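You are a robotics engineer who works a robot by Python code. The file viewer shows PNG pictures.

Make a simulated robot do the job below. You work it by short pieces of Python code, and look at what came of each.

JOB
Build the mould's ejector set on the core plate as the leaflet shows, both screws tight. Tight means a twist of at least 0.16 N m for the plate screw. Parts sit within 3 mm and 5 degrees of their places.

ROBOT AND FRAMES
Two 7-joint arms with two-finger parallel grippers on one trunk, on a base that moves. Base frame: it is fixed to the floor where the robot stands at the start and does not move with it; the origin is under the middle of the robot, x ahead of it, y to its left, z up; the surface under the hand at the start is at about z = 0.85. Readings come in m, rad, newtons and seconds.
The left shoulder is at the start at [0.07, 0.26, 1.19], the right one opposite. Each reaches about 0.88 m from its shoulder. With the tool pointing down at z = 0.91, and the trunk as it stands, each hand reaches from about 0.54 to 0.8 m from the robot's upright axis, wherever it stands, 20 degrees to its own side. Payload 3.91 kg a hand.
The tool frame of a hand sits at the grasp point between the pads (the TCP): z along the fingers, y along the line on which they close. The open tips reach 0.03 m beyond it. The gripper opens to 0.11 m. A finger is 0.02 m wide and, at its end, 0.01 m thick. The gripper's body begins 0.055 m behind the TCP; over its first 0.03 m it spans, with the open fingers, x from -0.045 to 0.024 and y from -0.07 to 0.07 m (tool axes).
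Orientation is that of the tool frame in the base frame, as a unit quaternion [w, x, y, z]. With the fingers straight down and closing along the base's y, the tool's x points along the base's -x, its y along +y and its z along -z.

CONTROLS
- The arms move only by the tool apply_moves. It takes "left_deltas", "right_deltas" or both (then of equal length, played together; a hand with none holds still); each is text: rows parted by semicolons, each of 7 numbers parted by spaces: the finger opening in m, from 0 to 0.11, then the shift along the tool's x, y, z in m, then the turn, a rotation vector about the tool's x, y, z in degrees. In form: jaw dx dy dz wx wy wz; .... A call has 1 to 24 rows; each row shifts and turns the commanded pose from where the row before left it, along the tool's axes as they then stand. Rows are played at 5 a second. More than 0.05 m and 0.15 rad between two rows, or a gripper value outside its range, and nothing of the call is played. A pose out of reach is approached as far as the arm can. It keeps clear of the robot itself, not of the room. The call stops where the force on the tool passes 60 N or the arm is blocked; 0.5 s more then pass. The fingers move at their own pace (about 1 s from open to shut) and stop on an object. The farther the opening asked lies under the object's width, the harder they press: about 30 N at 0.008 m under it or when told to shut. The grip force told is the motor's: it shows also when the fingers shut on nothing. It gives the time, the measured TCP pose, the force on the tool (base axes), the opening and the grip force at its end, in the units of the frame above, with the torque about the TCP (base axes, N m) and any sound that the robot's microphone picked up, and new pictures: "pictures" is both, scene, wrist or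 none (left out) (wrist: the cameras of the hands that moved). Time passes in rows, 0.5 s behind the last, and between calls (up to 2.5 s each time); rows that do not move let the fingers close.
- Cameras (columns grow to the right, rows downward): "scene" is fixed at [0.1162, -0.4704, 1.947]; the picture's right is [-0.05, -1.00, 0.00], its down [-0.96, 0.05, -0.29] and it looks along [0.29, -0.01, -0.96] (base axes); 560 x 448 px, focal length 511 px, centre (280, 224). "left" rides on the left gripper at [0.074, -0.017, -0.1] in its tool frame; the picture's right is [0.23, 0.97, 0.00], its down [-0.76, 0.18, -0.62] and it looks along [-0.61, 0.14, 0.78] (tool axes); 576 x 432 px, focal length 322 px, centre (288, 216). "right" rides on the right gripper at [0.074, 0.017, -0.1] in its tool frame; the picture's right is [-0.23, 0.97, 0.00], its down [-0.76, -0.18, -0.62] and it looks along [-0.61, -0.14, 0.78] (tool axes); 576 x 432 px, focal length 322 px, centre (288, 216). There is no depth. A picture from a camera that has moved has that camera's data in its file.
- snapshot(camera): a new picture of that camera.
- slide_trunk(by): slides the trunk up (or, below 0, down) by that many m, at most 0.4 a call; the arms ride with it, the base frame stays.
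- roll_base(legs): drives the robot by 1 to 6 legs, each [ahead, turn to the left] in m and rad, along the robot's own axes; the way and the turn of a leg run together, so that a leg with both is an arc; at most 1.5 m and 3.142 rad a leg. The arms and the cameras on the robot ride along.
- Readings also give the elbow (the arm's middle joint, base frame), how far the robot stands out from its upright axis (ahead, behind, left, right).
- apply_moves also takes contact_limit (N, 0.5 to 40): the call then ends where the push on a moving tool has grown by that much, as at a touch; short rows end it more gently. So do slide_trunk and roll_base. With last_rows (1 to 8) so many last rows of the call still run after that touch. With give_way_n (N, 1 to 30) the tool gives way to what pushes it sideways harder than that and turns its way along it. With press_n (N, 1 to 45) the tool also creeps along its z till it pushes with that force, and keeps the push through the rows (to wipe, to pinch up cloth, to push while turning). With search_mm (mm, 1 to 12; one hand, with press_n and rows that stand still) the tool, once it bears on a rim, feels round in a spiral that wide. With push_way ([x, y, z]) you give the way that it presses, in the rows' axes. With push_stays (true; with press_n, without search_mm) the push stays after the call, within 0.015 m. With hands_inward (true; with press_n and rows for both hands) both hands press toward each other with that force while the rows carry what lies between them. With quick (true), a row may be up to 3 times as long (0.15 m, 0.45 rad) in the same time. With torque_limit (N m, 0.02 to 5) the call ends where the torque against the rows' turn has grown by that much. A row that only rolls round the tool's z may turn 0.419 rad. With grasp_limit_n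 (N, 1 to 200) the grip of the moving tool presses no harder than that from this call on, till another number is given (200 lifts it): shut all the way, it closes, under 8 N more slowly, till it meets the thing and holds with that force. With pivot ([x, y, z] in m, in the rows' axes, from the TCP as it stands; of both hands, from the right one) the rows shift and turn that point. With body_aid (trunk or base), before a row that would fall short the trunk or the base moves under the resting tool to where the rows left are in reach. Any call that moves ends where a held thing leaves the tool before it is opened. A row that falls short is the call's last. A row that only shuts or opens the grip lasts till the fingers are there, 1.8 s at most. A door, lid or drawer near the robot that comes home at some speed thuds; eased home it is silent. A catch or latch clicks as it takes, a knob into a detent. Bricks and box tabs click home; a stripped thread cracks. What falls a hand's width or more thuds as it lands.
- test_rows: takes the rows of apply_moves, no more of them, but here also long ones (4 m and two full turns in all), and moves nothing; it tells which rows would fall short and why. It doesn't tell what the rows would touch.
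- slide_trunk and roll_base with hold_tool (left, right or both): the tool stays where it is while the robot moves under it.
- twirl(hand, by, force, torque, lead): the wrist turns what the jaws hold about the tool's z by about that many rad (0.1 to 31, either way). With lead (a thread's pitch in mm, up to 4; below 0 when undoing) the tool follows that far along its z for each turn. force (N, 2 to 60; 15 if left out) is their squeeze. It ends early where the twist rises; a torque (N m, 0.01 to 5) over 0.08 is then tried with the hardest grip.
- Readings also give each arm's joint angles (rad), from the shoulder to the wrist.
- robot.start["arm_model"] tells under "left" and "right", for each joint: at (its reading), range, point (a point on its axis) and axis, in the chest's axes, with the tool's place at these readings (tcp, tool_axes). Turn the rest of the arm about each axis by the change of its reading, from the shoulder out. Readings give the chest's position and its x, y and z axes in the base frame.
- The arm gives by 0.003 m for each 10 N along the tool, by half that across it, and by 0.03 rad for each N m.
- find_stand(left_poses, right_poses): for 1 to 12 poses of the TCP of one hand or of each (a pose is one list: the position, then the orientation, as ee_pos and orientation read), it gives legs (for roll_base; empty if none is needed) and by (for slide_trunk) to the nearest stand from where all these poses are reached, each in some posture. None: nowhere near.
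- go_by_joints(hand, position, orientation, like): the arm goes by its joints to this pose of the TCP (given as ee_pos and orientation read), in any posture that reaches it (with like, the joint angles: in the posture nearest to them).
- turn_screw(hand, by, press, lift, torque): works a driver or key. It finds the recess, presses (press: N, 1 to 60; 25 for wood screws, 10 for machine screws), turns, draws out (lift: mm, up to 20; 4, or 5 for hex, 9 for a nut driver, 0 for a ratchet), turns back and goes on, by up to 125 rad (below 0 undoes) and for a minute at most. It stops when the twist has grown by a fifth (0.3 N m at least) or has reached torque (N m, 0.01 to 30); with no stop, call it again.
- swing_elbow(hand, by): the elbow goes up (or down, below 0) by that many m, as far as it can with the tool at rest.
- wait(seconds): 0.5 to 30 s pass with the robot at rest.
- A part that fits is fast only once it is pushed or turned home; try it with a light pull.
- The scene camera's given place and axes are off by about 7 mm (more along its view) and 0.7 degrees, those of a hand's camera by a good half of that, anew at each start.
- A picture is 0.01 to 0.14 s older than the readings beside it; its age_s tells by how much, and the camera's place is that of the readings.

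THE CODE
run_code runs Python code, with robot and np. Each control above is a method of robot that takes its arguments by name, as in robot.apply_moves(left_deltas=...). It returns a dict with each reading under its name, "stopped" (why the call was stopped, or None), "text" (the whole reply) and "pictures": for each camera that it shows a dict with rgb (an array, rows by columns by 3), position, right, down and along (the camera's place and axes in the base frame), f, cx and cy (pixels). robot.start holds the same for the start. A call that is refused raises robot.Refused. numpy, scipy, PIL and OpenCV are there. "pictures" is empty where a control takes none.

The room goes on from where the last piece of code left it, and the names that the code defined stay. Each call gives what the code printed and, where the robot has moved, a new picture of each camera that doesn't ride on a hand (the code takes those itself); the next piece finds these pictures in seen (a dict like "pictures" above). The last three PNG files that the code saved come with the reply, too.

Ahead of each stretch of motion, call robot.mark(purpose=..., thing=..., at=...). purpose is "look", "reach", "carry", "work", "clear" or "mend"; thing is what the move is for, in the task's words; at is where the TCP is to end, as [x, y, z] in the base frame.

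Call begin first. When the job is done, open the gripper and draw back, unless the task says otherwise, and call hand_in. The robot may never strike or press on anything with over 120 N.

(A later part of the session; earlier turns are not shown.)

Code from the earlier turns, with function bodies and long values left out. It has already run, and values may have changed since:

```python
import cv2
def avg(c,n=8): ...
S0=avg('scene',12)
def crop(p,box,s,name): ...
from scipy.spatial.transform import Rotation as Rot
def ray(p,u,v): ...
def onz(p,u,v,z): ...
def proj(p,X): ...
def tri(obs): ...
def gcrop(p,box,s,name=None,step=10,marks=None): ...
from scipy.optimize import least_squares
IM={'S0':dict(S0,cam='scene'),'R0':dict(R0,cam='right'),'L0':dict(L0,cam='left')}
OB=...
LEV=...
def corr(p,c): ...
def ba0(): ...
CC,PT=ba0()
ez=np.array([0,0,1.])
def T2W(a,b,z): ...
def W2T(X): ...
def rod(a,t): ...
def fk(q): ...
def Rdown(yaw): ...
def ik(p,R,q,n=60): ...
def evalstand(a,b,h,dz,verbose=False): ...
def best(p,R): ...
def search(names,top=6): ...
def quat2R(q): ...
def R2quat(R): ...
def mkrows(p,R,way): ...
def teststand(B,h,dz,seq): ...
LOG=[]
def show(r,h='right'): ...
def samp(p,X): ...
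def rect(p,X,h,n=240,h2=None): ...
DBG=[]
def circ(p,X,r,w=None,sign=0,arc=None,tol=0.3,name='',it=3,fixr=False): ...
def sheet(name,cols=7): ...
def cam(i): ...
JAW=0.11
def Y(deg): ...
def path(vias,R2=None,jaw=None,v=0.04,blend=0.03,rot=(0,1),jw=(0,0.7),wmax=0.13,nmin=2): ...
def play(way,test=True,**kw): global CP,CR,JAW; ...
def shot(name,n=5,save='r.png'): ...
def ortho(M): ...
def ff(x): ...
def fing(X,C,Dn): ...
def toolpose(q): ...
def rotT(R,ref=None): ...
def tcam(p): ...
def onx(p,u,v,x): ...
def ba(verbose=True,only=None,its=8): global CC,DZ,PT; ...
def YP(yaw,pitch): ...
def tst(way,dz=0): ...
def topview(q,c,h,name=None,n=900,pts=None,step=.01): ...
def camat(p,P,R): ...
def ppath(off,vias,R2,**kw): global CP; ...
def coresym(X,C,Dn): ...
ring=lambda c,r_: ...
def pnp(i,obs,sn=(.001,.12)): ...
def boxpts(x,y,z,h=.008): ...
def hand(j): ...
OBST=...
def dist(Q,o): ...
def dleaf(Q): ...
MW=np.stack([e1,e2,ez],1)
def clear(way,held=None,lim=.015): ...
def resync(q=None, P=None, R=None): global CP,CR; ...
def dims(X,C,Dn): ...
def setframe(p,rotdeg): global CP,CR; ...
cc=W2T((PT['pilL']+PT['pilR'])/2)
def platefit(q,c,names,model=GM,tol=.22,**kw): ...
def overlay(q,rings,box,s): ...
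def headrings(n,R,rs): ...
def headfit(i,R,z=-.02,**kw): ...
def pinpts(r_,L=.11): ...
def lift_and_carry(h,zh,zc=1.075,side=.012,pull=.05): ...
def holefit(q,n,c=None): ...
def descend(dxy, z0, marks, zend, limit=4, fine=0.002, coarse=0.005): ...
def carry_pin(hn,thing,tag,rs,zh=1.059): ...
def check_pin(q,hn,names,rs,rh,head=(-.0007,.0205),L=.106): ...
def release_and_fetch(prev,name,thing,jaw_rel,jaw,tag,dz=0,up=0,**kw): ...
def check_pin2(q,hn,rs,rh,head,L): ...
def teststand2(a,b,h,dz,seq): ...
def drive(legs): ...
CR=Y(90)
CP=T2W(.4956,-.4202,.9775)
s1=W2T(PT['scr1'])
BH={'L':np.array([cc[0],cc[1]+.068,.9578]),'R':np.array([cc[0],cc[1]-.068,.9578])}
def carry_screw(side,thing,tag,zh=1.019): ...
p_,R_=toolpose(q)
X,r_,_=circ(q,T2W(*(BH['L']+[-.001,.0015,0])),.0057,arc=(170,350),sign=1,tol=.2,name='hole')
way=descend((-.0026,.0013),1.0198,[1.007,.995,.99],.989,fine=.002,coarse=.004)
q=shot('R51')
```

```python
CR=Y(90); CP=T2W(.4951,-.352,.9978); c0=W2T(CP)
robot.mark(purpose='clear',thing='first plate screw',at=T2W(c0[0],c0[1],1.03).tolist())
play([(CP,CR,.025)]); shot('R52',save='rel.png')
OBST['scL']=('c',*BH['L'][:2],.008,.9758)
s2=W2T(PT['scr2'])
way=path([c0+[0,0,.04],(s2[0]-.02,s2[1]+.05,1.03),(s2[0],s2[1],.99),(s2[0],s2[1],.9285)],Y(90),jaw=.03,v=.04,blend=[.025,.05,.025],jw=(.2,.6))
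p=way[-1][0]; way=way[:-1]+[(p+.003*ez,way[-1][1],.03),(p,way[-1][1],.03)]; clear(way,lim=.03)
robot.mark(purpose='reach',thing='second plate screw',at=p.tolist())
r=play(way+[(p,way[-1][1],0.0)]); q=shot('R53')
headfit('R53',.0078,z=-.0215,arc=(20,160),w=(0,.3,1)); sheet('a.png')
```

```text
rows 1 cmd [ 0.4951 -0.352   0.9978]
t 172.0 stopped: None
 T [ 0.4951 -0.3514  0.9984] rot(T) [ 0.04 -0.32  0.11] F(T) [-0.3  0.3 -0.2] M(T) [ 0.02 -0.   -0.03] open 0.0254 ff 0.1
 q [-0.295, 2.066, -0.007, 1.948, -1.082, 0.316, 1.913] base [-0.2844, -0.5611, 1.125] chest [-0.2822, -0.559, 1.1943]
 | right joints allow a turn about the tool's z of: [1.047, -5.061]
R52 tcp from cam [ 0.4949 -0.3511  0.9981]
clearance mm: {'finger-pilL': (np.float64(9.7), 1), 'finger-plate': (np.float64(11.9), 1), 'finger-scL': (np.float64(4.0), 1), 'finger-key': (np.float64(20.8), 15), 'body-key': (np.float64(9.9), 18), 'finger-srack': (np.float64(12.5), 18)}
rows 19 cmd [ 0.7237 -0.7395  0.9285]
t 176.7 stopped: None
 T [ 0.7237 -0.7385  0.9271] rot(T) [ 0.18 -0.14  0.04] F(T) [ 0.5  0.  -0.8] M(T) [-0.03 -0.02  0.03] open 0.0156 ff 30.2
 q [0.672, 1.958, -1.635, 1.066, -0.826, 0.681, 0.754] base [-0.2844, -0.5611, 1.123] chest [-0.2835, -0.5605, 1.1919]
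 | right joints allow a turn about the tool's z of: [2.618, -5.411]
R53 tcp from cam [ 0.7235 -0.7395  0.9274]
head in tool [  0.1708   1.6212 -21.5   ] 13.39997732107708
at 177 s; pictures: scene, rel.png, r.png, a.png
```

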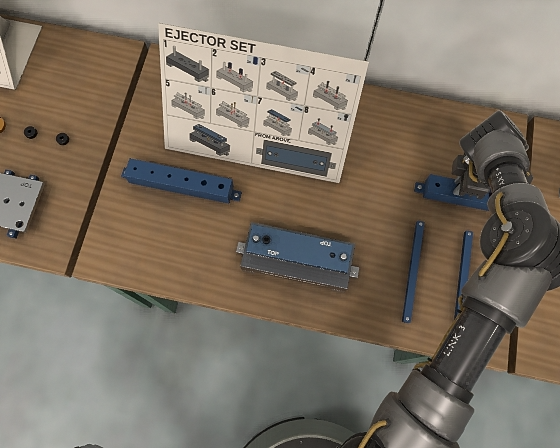

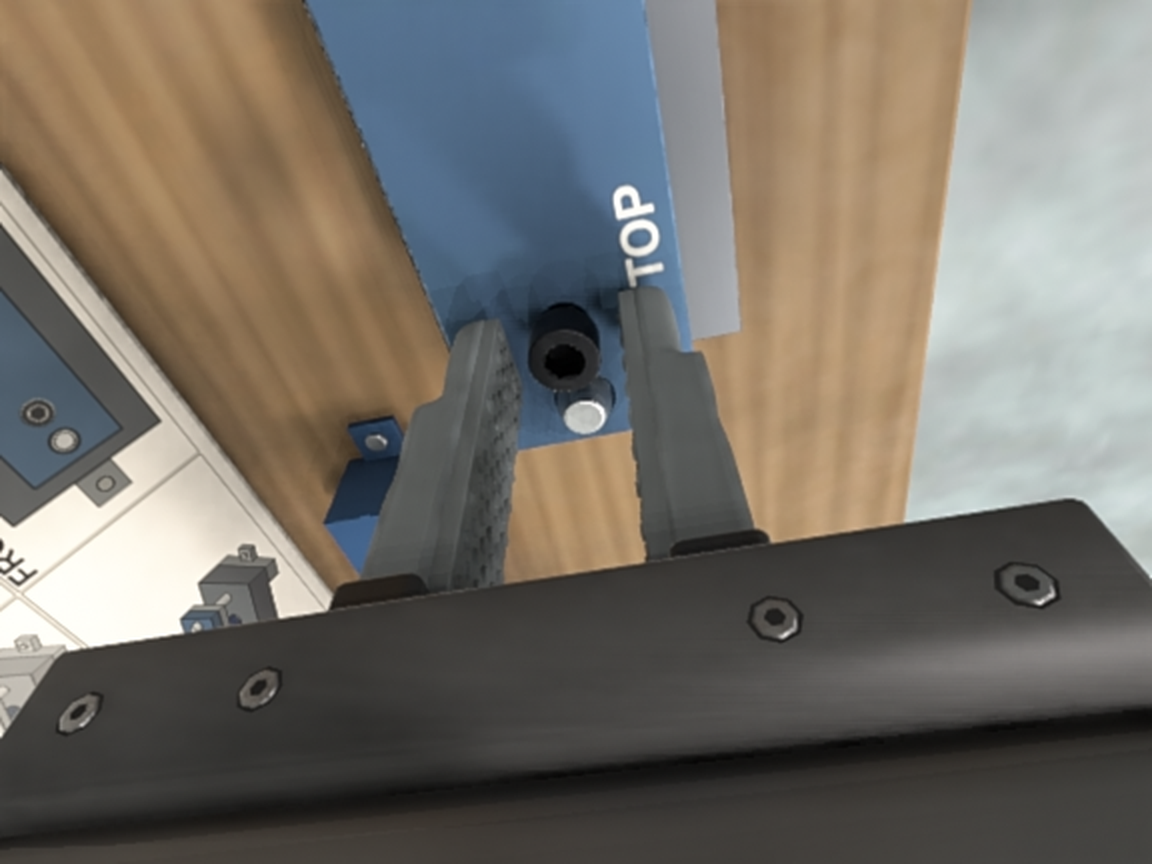

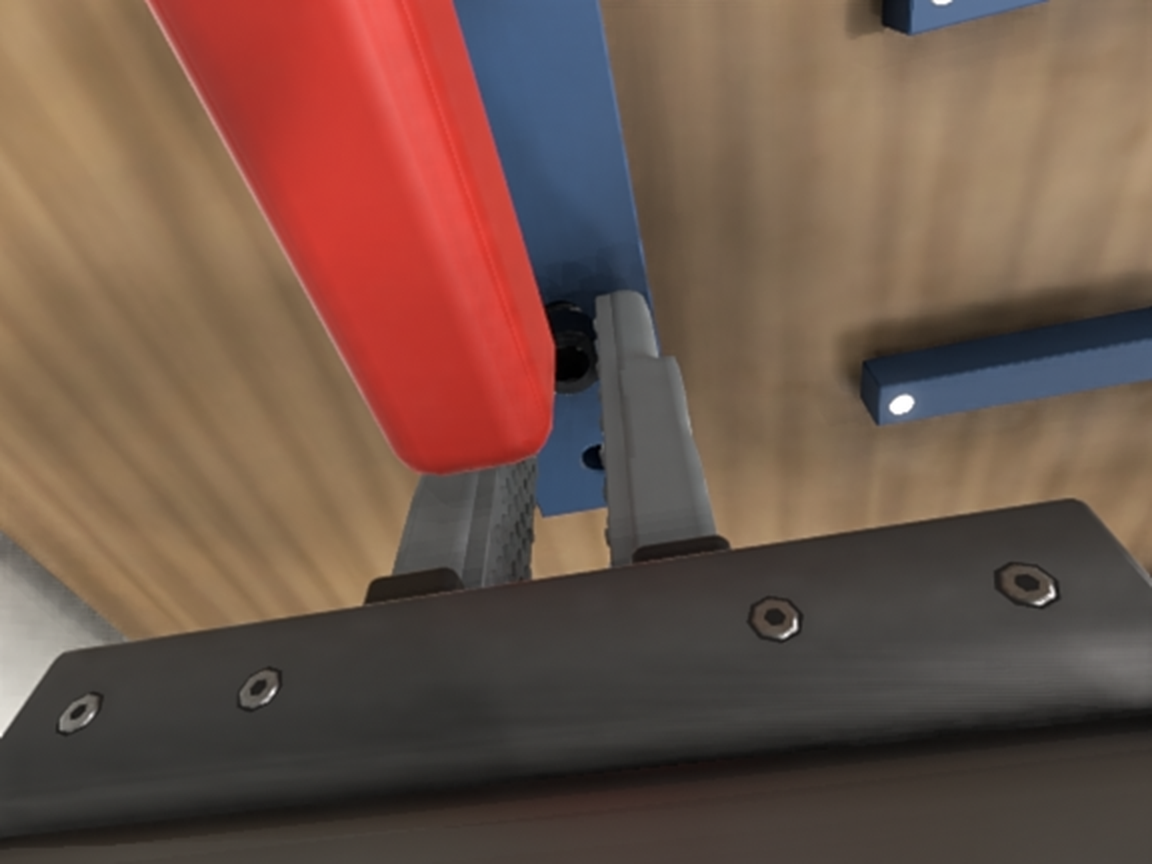

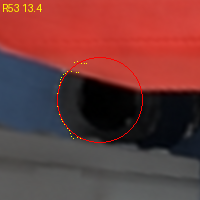

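```python
q=carry_screw('R','second plate screw','R54',zh=1.017)
p_,R_=toolpose(q); print(W2T(p_),rotT(R_))
X,r_,_=circ(q,T2W(*(BH['R'])),.0057,arc=(170,350),sign=1,tol=.3,name='hole'); print((W2T(X)-BH['R'])*1e3,r_*2e3); sheet('a.png')
print('hole - nominal tip',W2T(X-(p_+R_@[0,0,.05]))*1e3)
overlay(q,[(p_+R_@[0,0,L],.005,c) for L,c in [(.048,'red')]]+[(X,.0057,'cyan'),(p_+R_@[0,0,.021],.008,'yellow')],(255,120,315,205),12).save('b.png')
```

```text
clearance mm: {'finger-key': (np.float64(20.5), 1), 'body-key': (np.float64(10.9), 1), 'held-table': (np.float64(21.8), 1), 'held-plate': (np.float64(-1.0), 19), 'held-pilR': (np.float64(7.7), 18), 'finger-pilR': (np.float64(19.0), 19)}
rows 19 cmd [ 0.4957 -0.4882  1.017 ]
t 181.0 stopped: None
 T [ 0.4954 -0.4873  1.0174] rot(T) [ 0.18 -0.14  0.04] F(T) [0.7 0.1 0. ] M(T) [ 0.03  0.01 -0.04] open 0.0156 ff 30.0
 q [0.452, 2.114, -0.695, 2.183, -1.141, 0.293, 1.759] base [-0.2844, -0.5611, 1.123] chest [-0.2839, -0.5603, 1.1924]
 | right joints allow a turn about the tool's z of: [1.222, -4.712]
R54 tcp from cam [ 0.4957 -0.4882  1.0162]
[ 0.4958 -0.4882  1.0162] [ 0.22 -0.08 -0.07]
[0.1307 1.1573 0.    ] 12.11370070074711
hole - nominal tip [ 0.0202  0.9309 -8.4075]
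at 181 s; pictures: scene, r.png, a.png, b.png
```

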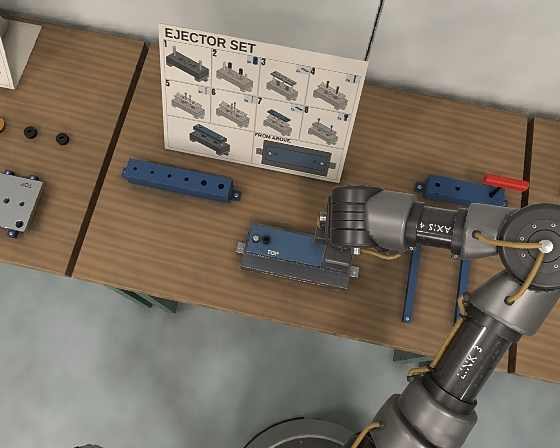

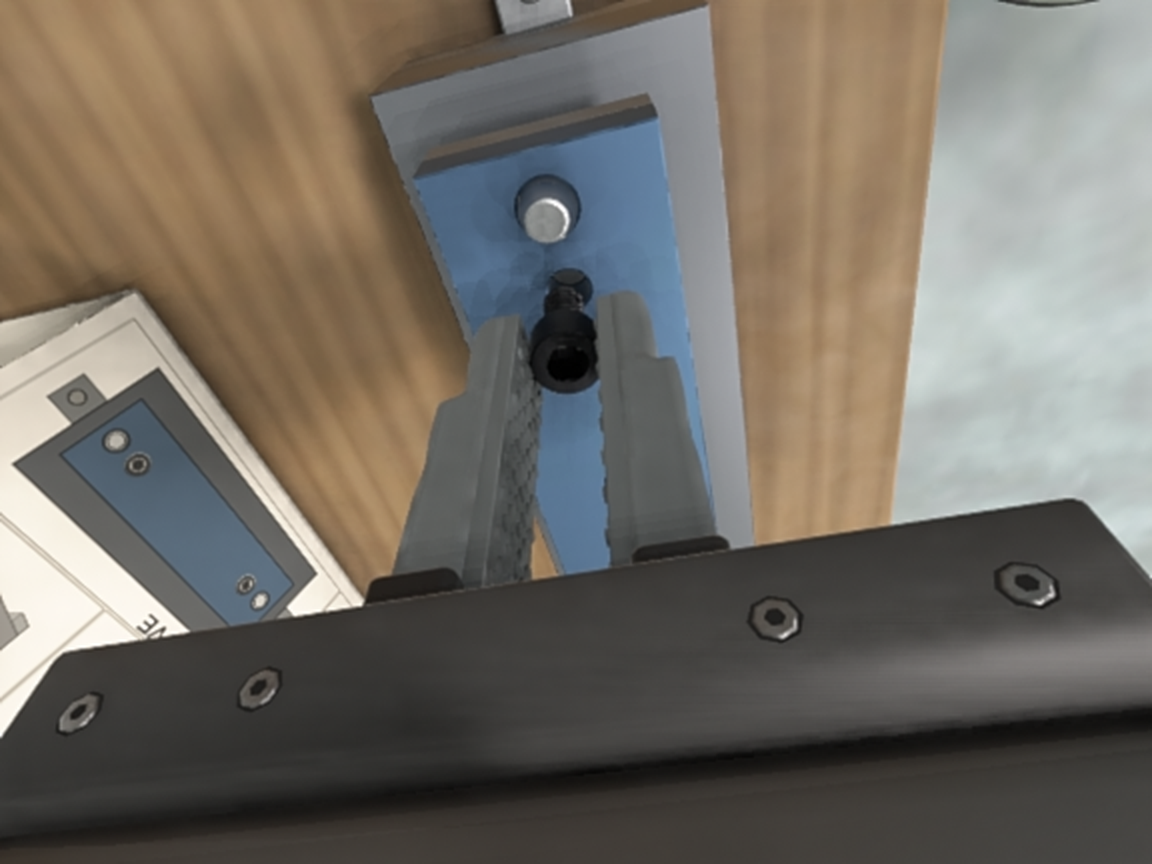

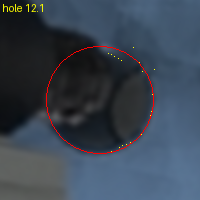

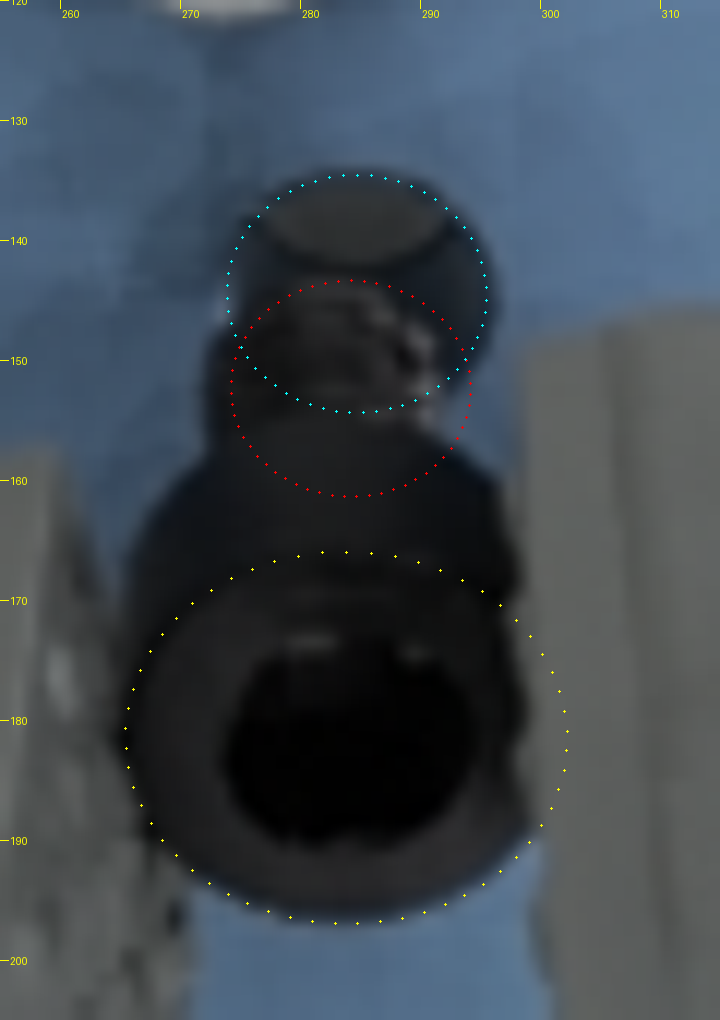

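```python
way=descend((-.0012,.0008),1.0167,[1.008,.996,.99],.991,fine=.002,coarse=.004)
r=play(way,contact_limit=5); q=shot('R55')
```

```text
(commanded pose taken from the reading)
rows 12 cmd [ 0.495  -0.4886  0.9981]
t 184.0 stopped: stopped in row 12 (right hand): the force on the tool changed by as much as was asked; the commanded pose now lies on the row's line, as far along as the tool got
 T [ 0.495  -0.4886  0.9981] rot(T) [ 0.18 -0.14  0.04] F(T) [2.6 1.  2. ] M(T) [-0.03 -0.02 -0.03] open 0.0155 ff 29.4
 q [0.452, 2.079, -0.737, 2.19, -1.121, 0.236, 1.766] base [-0.2844, -0.5611, 1.123] chest [-0.2835, -0.5605, 1.1924]
 | right joints allow a turn about the tool's z of: [1.222, -4.712]
 | stopped in row 12 (right hand): the force on the tool changed by as much as was asked; the commanded pose now lies on the row's line, as far along as the tool got
R55 tcp from cam [ 0.4951 -0.4883  0.9954]
at 184 s; pictures: scene, r.png
```

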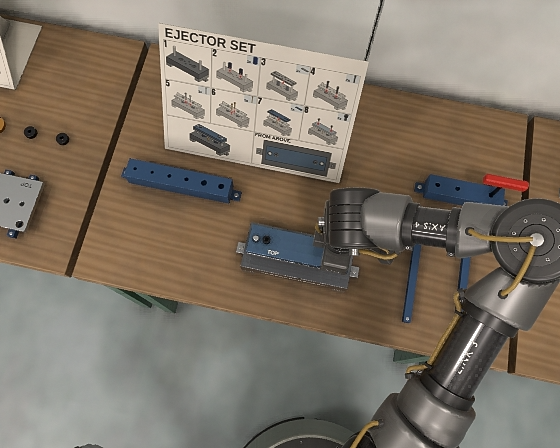

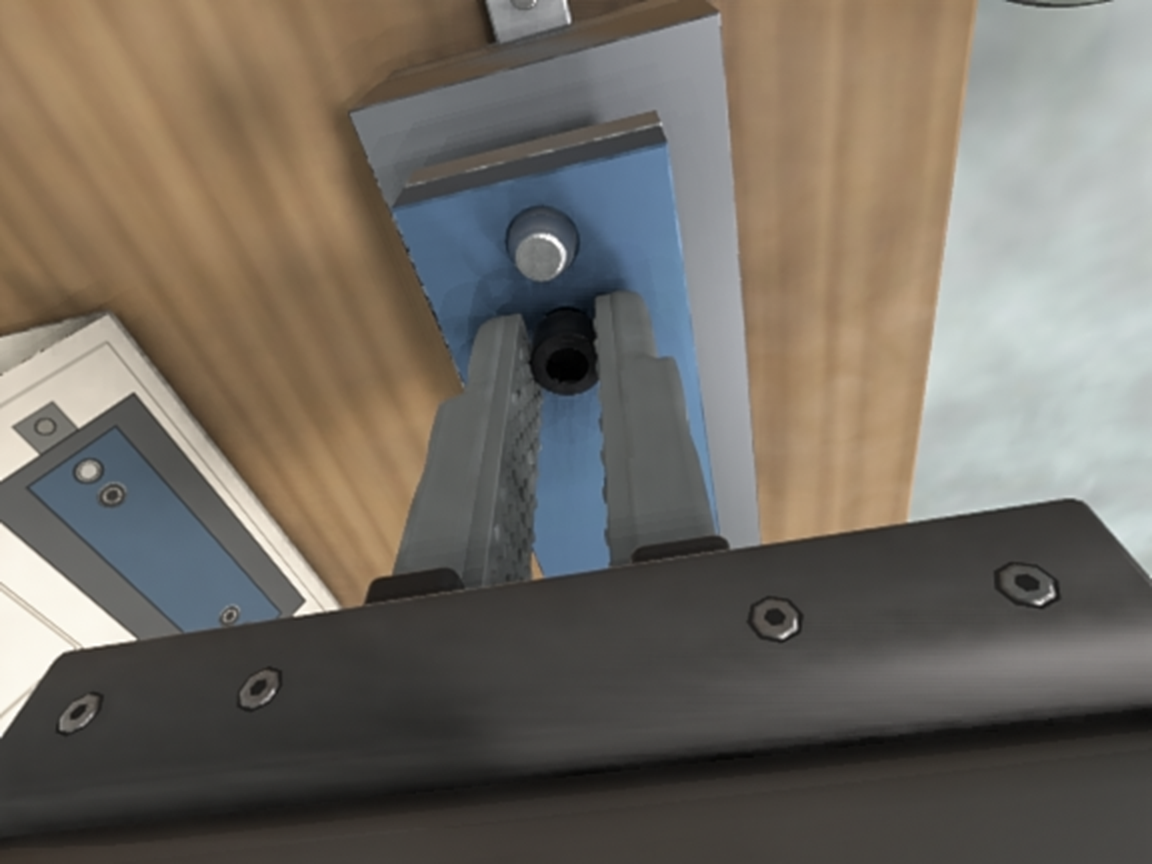

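```python
CR=Y(90); CP=T2W(.4950,-.4884,.9965); c0=W2T(CP)
robot.mark(purpose='clear',thing='second plate screw',at=T2W(c0[0],c0[1],1.03).tolist())
play([(CP,CR,.025)]); shot('R56',save='rel.png')
OBST['scR']=('c',*BH['R'][:2],.008,.9758)
way=path([c0+[0,0,.042],(.64,-.76,1.04),(.697,-.812,1.025)],Y(90),jaw=.036,v=.04,blend=[.025,.05],jw=(.2,.6)); clear(way,lim=.03)
robot.mark(purpose='reach',thing='hex key',at=T2W(.7237,-.816,.975).tolist())
r=play(way); q=shot('R57')
S11=avg('scene',10); gcrop(S11,(230,200,380,300),8,'a.png')
```

```text
rows 1 cmd [ 0.495  -0.4884  0.9965]
t 184.6 stopped: None
 T [ 0.4946 -0.4863  0.9976] rot(T) [ 0.18 -0.14  0.04] F(T) [-0.3  0.2 -0.4] M(T) [ 0.03  0.05 -0.03] open 0.0244 ff 0.0
 q [0.452, 2.079, -0.735, 2.19, -1.122, 0.237, 1.768] base [-0.2844, -0.5611, 1.125] chest [-0.2835, -0.5604, 1.1924]
 | right joints allow a turn about the tool's z of: [1.222, -4.712]
R56 tcp from cam [ 0.4946 -0.4879  0.9957]
clearance mm: {'finger-pilR': (np.float64(8.8), 1), 'finger-plate': (np.float64(10.8), 1), 'finger-scR': (np.float64(3.9), 1), 'finger-key': (np.float64(19.0), 13)}
rows 13 cmd [ 0.697 -0.812  1.025]
t 187.6 stopped: None
 T [ 0.6965 -0.8114  1.0227] rot(T) [ 0.23  0.11 -0.05] F(T) [ 0.1  0.1 -0.3] M(T) [ 0.03 -0.    0.02] open 0.0355 ff 0.0
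 q [0.634, 2.161, -1.63, 1.087, -0.925, 0.815, 0.578] base [-0.2844, -0.5611, 1.123] chest [-0.2836, -0.5605, 1.1924]
 | right joints allow a turn about the tool's z of: [2.793, -5.061]
R57 tcp from cam [ 0.6963 -0.8113  1.0221]
at 188 s; pictures: scene, rel.png, r.png, a.png
```

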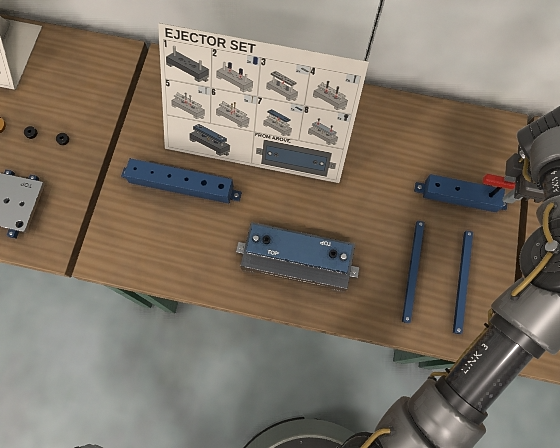

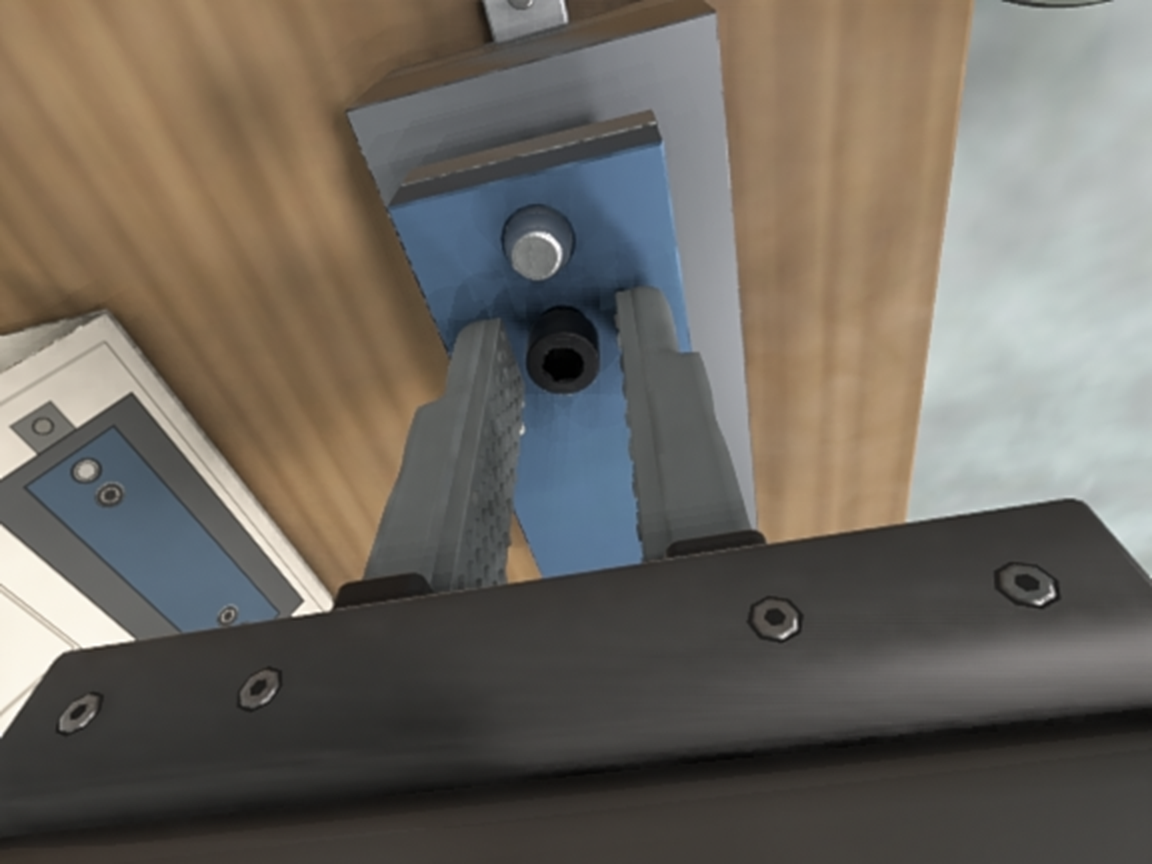

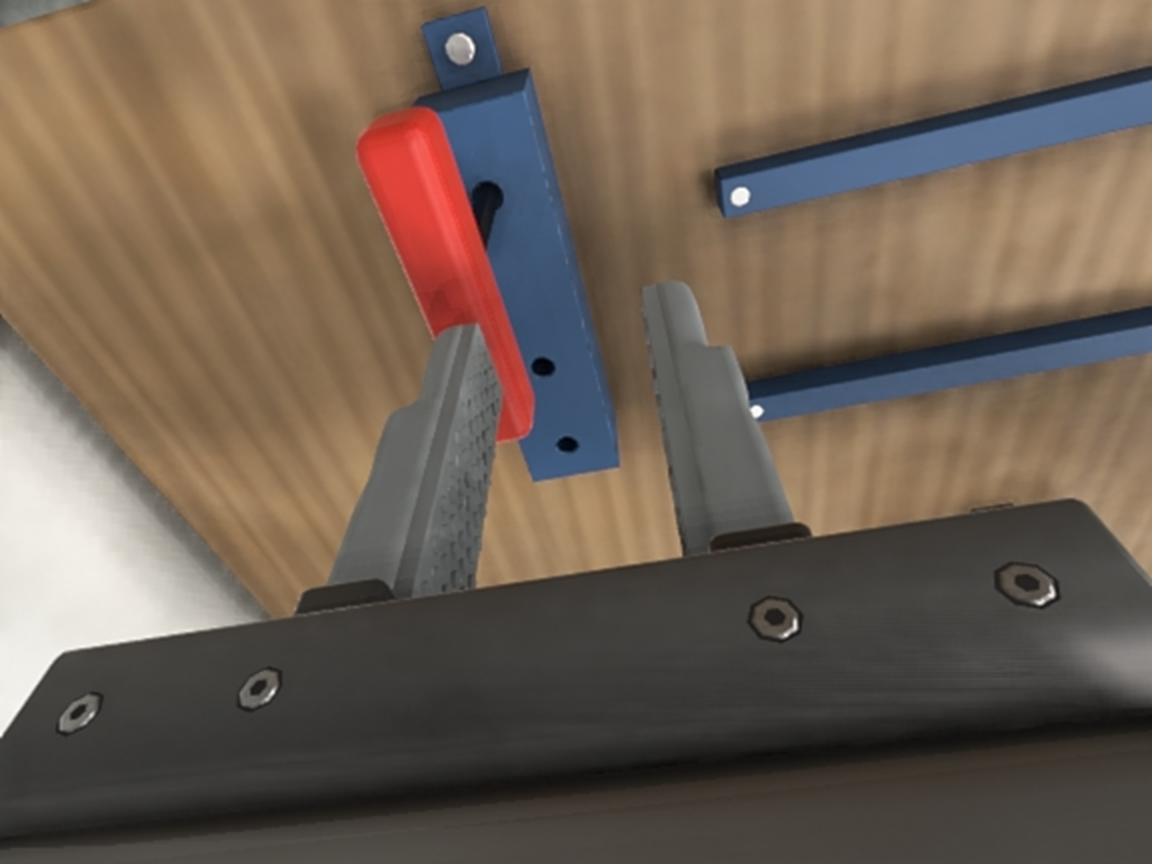

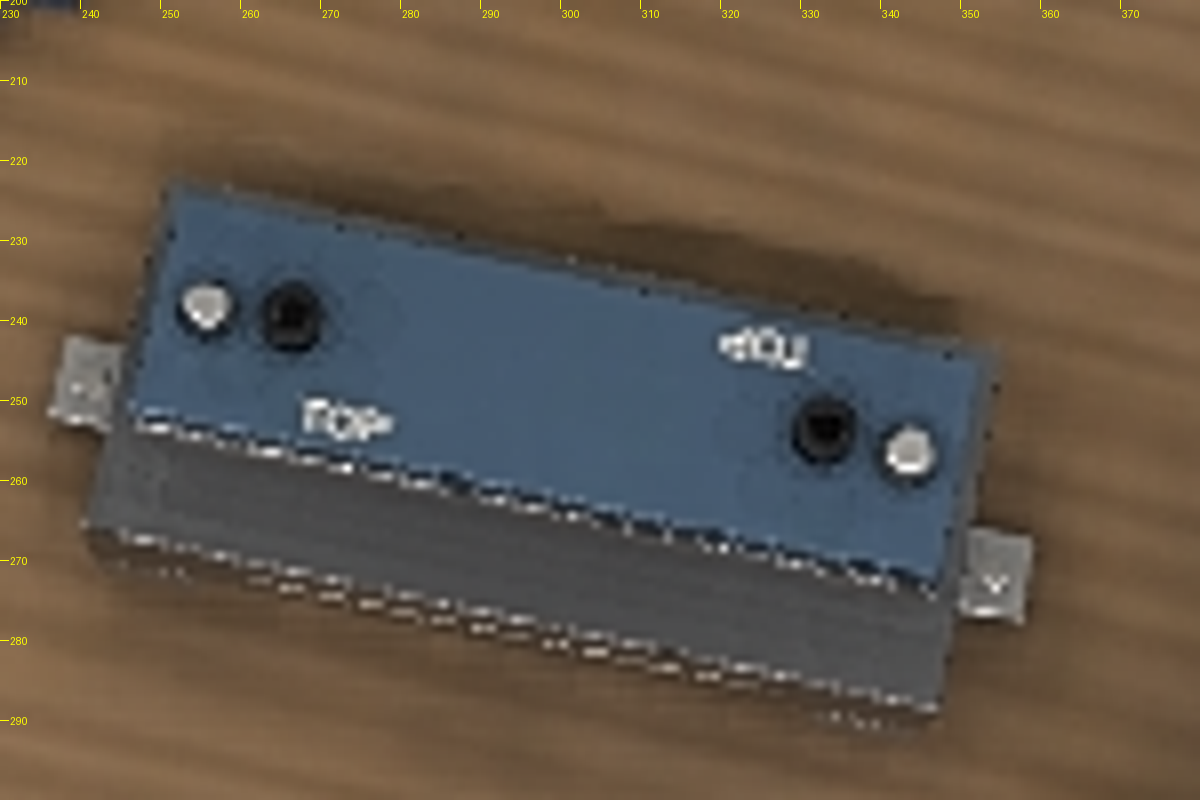

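```python
OB['R57']={}
for n,uv,z,rr,kw in [('h1',(283.7,222),.887,.005,dict(sign=1)),('h2',(271.5,183.5),.887,.005,dict(sign=1)),('hk',(243.5,98.5),.887,.0055,dict(sign=1,arc=(150,370))),('railFL',(378,205.5),.8648,.003,dict(sign=-1)),('railFR',(370,98.3),.8648,.003,dict(sign=-1))]:
    X,r_,OB['R57'][n]=circ(q,onz(q,*uv,z),rr,name=n,tol=.3,**kw); print(n,W2T(X),r_*2e3)
sheet('a.png')
OB['S0'].update(railFR=(469.3,233.9),hk=(490.9,195.3)); OB['R53']=dict(railFL=(450.7,202)); LEV.append(['h1','h2','hk']); LEV.append(['railFL','railFR'])
PT['h1']=np.r_[PT['scr1'][:2],.887]; PT['h2']=np.r_[PT['scr2'][:2],.887]
EXTRA=[fing,coresym,dims,lambda X,C,Dn: np.r_[(X['h1']-X['scr1'])[:2],(X['h2']-X['scr2'])[:2]]/.0003]
ba(only=('h','rail','scr'))
from scipy.ndimage import zoom as ndz
def redpts(p,box,excl=None):
    a=p['rgb'].astype(float); s=a[...,0]-1.6*a[...,1]; s=s/np.maximum(a[...,0],40)
    big=cv2.resize(s.astype(np.float32),None,fx=4,fy=4,interpolation=cv2.INTER_CUBIC); m=(big>0.22).astype(np.uint8)
    mm=np.zeros_like(m); mm[box[1]*4:box[3]*4,box[0]*4:box[2]*4]=1; c=max(cv2.findContours(m*mm,cv2.RETR_EXTERNAL,cv2.CHAIN_APPROX_NONE)[0],key=len)[:,0,:]; c=(c+.5)/4
    c=c[c[:,1]>1.5]
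    if excl is not None: c=c[~excl(c)]
    return c[::max(1,len(c)//90)]
SIL=[(cam('S0'),redpts(S0,(475,168,535,198)),2.),(cam('R53'),redpts(IM['R53'],(60,0,290,250)),.25),(cam('R57'),redpts(IM['R57'],(170,45,275,230),lambda c:(c[:,1]>158)&(c[:,0]<254)),.45)]
def hres(x):
    Rk=MW@Rot.from_rotvec(x[7:10]).as_matrix(); c=T2W(*x[:3]); out=[]
    for p,uv,sc in SIL:
        d=p['along']+p['right']*((uv[:,:1]-p['cx'])/p['f'])+p['down']*((uv[:,1:]-p['cy'])/p['f']); d/=np.linalg.norm(d,axis=1)[:,None]
        o=(p['position']-c)@Rk; d=d@Rk; t0=-(d@o); T=t0[:,None]+np.linspace(-.06,.06,601); Q=np.abs(o+T[...,None]*d[:,None,:])-(x[3:6]-x[6])
        sd=(np.linalg.norm(np.maximum(Q,0),axis=2)+np.minimum(Q.max(2),0)-x[6]).min(1); out.append(sd*1e3/(sc*.6))
    return np.r_[np.concatenate(out),x[7:9]/.02]
s=least_squares(hres,np.r_[.7237,-.816,.965,.008,.045,.01,.004,0,0,0],x_scale=1e-3,loss='soft_l1'); print(s.x[:7],np.degrees(s.x[7:]),np.sqrt(np.mean(s.fun**2))); KEY=s.x
q=cam('R57'); p_,R_=toolpose(q); print('tool',W2T(p_),W2T(CP),rotT(R_))
overlay(q,[(np.r_[PT['hk'][:2],z],.004,'cyan') for z in (.887,.92)],(215,75,270,135),14).save('b.png')
```

```text
h1 [ 0.7236 -0.695   0.887 ] 9.470347231230335
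h2 [ 0.7237 -0.7399  0.887 ] 9.517786106129494
hk [ 0.7243 -0.8143  0.887 ] 11.409702821415582
railFL [ 0.6314 -0.6761  0.8648] 6.535127052187282
railFR [ 0.6321 -0.7851  0.8648] 7.1796721486910755
chi2 117.3 246 right [ 1.692  -2.1755  1.6023] [-0.3934  0.2122  0.2077] sd [0.22 0.44 0.58] [0.09 0.08 0.06]
h1 [ 0.7241 -0.6951  0.888 ] [0.6 0.6 1.2]
h2 [ 0.7241 -0.7398  0.888 ] [0.6 0.6 1.2]
hk [ 0.7246 -0.8142  0.888 ] [0.6 0.6 1.2]
railFL [ 0.6324 -0.6753  0.8648] [0.5 0.5 0.9]
railFR [ 0.6326 -0.7845  0.8647] [0.6 0.6 0.9]
scr1 [ 0.7241 -0.695   0.9068] [0.6 0.6 1. ]
scr2 [ 0.724  -0.7397  0.9069] [0.5 0.6 1. ]
[ 0.7239 -0.8153  0.9652  0.0084  0.0438  0.0109  0.0044] [0.2241 0.105  0.064 ] 1.182049048510335
tool [ 0.6961 -0.8108  1.0222] [ 0.697 -0.812  1.025] [0.29 0.27 0.07]
at 188 s; pictures: a.png, b.png
```

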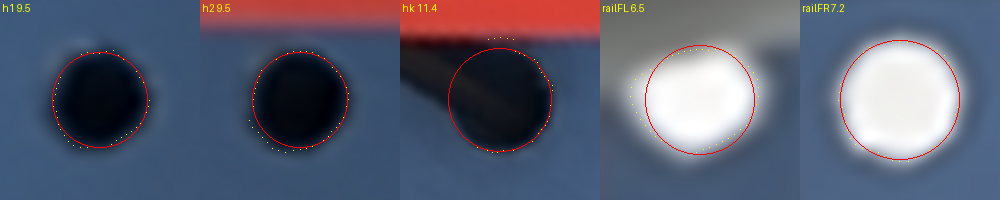

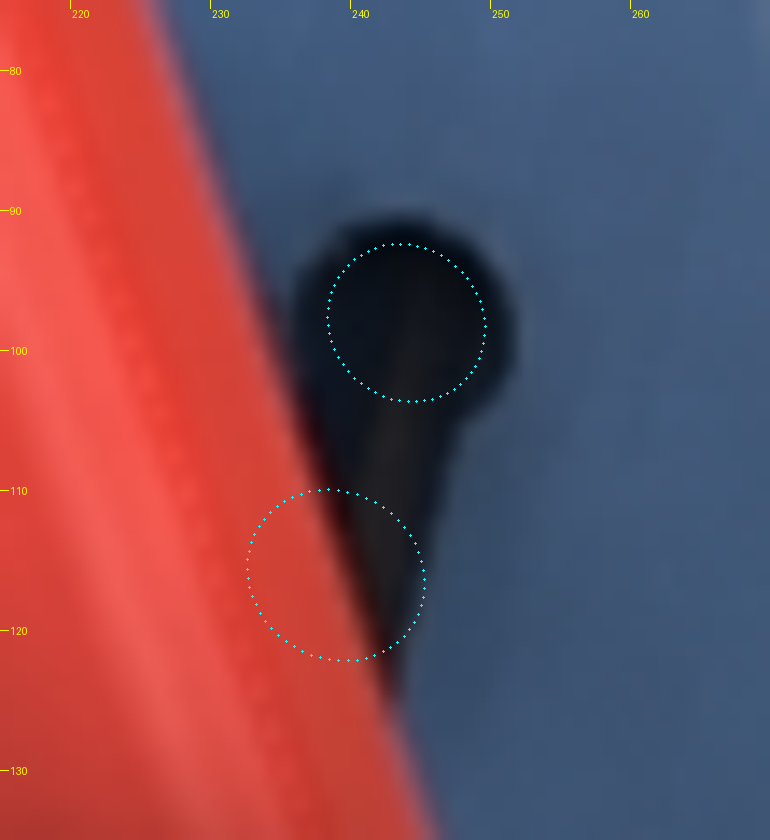

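```python
setframe((p_+np.array(LOG[-1]['right_ee_pos']))/2+[0,0,.0005],(.2,.1,0)); ko=OBST.pop('key')
kp=np.array([.7242,-.8147,.969])
way=path([(kp[0],kp[1],1.018),kp],Y(90),v=.02,blend=.012,rot=(0,.5)); OBST['key']=('b',(.7157,.7327),(-.859,-.771),(.954,.976)); clear(way,lim=.02); OBST.pop('key')
r=play(way); q=shot('R58')
def keyfit(i,z0):
    tq=tcam(IM[i]); pts=redpts(IM[i],(150,0,400,300),lambda c:c[:,1]>150)
    global SIL; keep=SIL; SIL=[(tq,pts,.3)]
    f=lambda y: np.r_[hres(np.r_[y[:3],KEY[3:7],y[3:6]]),(y[2]-z0)/.001,y[3:5]/np.radians(.3)]
    s=least_squares(f,np.r_[0,0,z0,0,0,0],x_scale=1e-3,loss='soft_l1'); SIL=keep; print('handle in tool (a,b,z mm)',s.x[:3]*1e3,np.degrees(s.x[3:]),np.sqrt(np.mean(s.fun**2))); return s.x
kx=keyfit('R58',-.004)
```

```text
clearance mm: {'finger-key': (np.float64(9.1), 4)}
rows 7 cmd [ 0.7242 -0.8147  0.969 ]
t 189.5 stopped: None
 T [ 0.7241 -0.8148  0.9703] rot(T) [-0.18  0.14 -0.05] F(T) [0.1 0.5 0.3] M(T) [-0.01  0.03 -0.04] open 0.0355 ff 0.0
 q [0.702, 2.0, -1.768, 0.897, -0.859, 0.85, 0.572] base [-0.2844, -0.5611, 1.125] chest [-0.2837, -0.5606, 1.1924]
 | right joints allow a turn about the tool's z of: [3.142, -5.061]
R58 tcp from cam [ 0.7242 -0.8152  0.9704]
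handle in tool (a,b,z mm) [-0.0264 -1.1831 -4.3433] [ 0.1565 -0.0695  0.4755] 1.3430420788809387
at 189 s; pictures: scene, r.png
```

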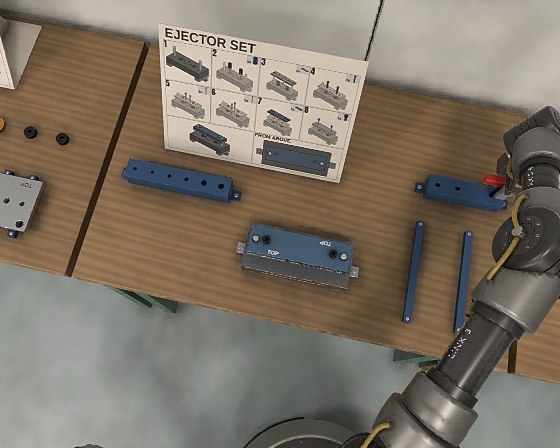

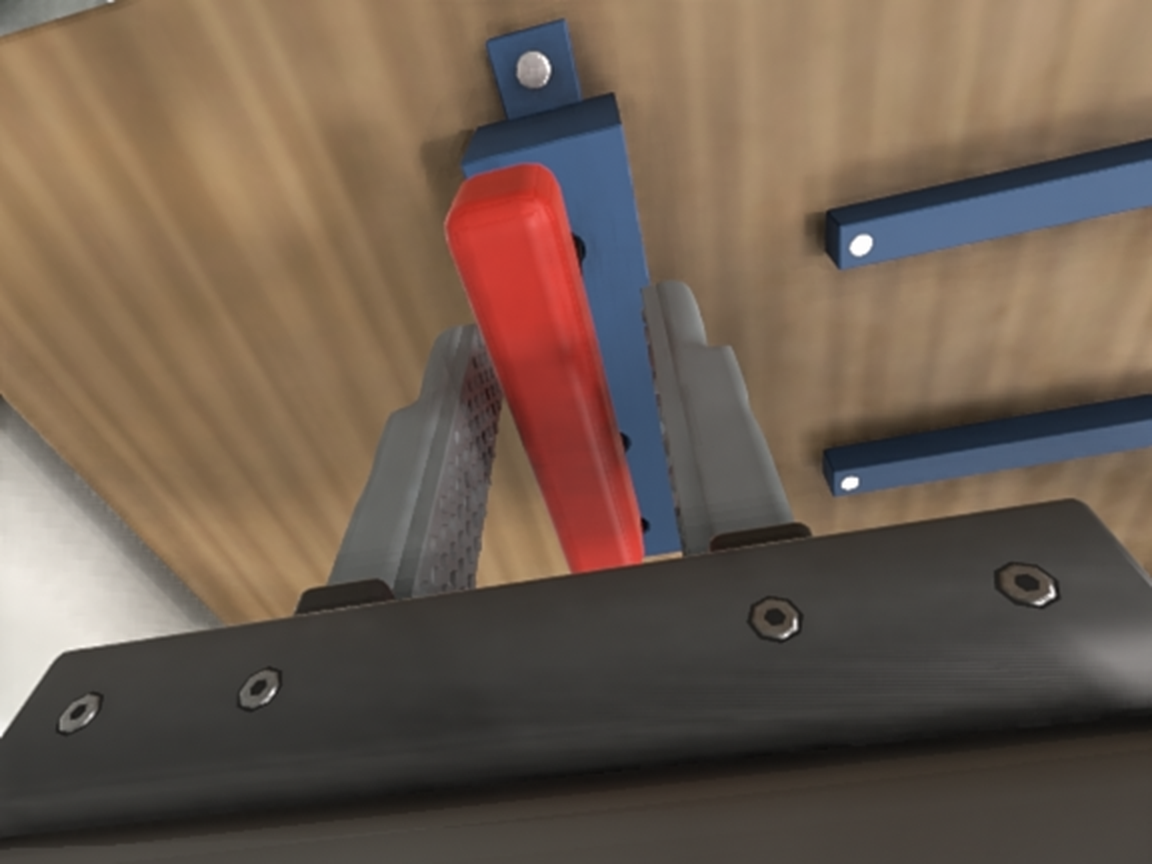

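```python
OB['R58']={}
for n,uv,z in [('railFL',(425,241.3),.8648),('railFR',(430.5,122.5),.8648),('rboltR',(267,35),.858)]:
    X,r_,OB['R58'][n]=circ(q,onz(q,*uv,z),.003 if n[1]=='a' else .0045,name=n,tol=.3,sign=-1); print(n,W2T(X),r_*2e3)
q57=cam('R57'); X,r_,OB['R57']['rboltR']=circ(q57,onz(q57,230,24.3,.858),.0045,tol=.3,sign=-1); sheet('a.png')
ba(only=('hk','rbolt'))
SIL=[(cam('S0'),redpts(S0,(475,168,535,198)),2.),(cam('R53'),redpts(IM['R53'],(60,0,290,250)),.5),(cam('R57'),redpts(IM['R57'],(170,45,275,230),lambda c:(c[:,1]>158)&(c[:,0]<254)),.45),(cam('R58'),redpts(IM['R58'],(150,0,400,300),lambda c:(c[:,1]>275)|((c[:,1]>150)&(c[:,1]<210)&(c[:,0]<270))),.45)]
s=least_squares(hres,KEY,x_scale=1e-3,loss='soft_l1'); print(s.x[:7],np.degrees(s.x[7:]),np.sqrt(np.mean(s.fun**2))); KEY=s.x
p_,R_=toolpose(cam('R58')); print('tool',W2T(p_),rotT(R_),'handle-tool',(KEY[:3]-W2T(p_))*1e3,'hole-tool',W2T(PT['hk']-p_)*1e3)
```

```text
railFL [ 0.632  -0.6746  0.8648] 7.37625312146657
railFR [ 0.6319 -0.7849  0.8648] 7.155553545764411
rboltR [ 0.7238 -0.8577  0.858 ] 9.483282786302148
chi2 119.9 251 right [ 1.7116 -2.16    1.6083] [-0.3865  0.2054  0.2056] sd [0.22 0.44 0.58] [0.09 0.07 0.06]
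hk [ 0.7246 -0.8145  0.8877] [0.6 0.6 1.1]
rboltR [ 0.7243 -0.8568  0.8546] [1.3 0.9 7.4]
[ 0.7243 -0.8151  0.9638  0.0083  0.0439  0.0113  0.0037] [ 0.3008 -0.9525  0.0759] 1.379361055188163
tool [ 0.724  -0.8146  0.9697] [-0.18  0.24  0.06] handle-tool [ 0.312  -0.4897 -5.9676] hole-tool [  0.5512   0.0937 -82.0652]
at 189 s; pictures: a.png
```

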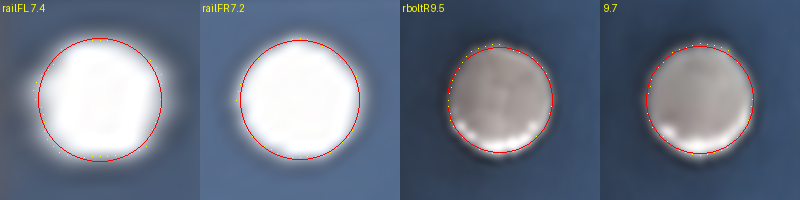

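```python
r=play([(CP,CR,0.0)],grasp_limit_n=200); shot('R59',save='rel.png'); KGRIP=(CP.copy(),CR.copy())
KEYP=np.vstack([pinpts(.0045,.12),boxpts((-.045,.045),(-.0085,.0085),(-.006,.017))])
h=BH['R']; c0=W2T(CP); robot.mark(purpose='carry',thing='hex key',at=T2W(h[0],h[1],1.098).tolist())
keep=CP.copy(); way=[(CP+ez*d,CR,JAW) for d in (.004,.013,.028)]; CP=way[-1][0]
way+=path([(c0[0],c0[1],1.118),(h[0],h[1],1.118),(h[0],h[1],1.099)],Y(90),v=.03,blend=[.09,.017]); CP=keep
o=OBST.pop('srack'); clear(way,(.017,KEYP),lim=.02); OBST['srack']=o
for p,R,j in way[:8]: print(W2T(p))
r=play(way); q=shot('R60')
S12=avg('scene',10); gcrop(S12,(280,200,400,300),10,'a.png')
```

```text
rows 1 cmd [ 0.7242 -0.8147  0.969 ]
t 190.2 stopped: None
 T [ 0.7244 -0.8148  0.9699] rot(T) [-0.18  0.14 -0.05] F(T) [-0.7 -0.1  0.2] M(T) [-0.05 -0.01  0.  ] open 0.0177 ff 30.4
 q [0.702, 1.998, -1.77, 0.894, -0.859, 0.852, 0.571] base [-0.2844, -0.5611, 1.123] chest [-0.2835, -0.5605, 1.1924]
 | right joints allow a turn about the tool's z of: [3.142, -5.061]
R59 tcp from cam [ 0.7246 -0.8152  0.97  ]
clearance mm: {'held-table': (np.float64(2.3), 1), 'held-scR': (np.float64(5.2), 23), 'held-pilR': (np.float64(15.1), 23)}
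[ 0.7242 -0.8147  0.973 ]
[ 0.7242 -0.8147  0.982 ]
[ 0.7242 -0.8147  0.997 ]
[ 0.7242 -0.8147  1.0064]
[ 0.7242 -0.8147  1.0253]
[ 0.7229 -0.8128  1.0535]
[ 0.7178 -0.8055  1.0801]
[ 0.7072 -0.7905  1.1013]
rows 23 cmd [ 0.4957 -0.4882  1.099 ]
t 195.3 stopped: None
 T [ 0.4975 -0.4867  1.0987] rot(T) [-0.18  0.14 -0.05] F(T) [-0.7  0.1 -0.4] M(T) [-0.01 -0.02 -0.02] open 0.0177 ff 29.8
 q [0.379, 2.306, -0.553, 2.128, -1.131, 0.529, 1.716] base [-0.2844, -0.5611, 1.123] chest [-0.2836, -0.5604, 1.1921]
 | right joints allow a turn about the tool's z of: [1.222, -4.712]
R60 tcp from cam [ 0.4976 -0.4881  1.0988]
at 195 s; pictures: scene, rel.png, r.png, a.png
```

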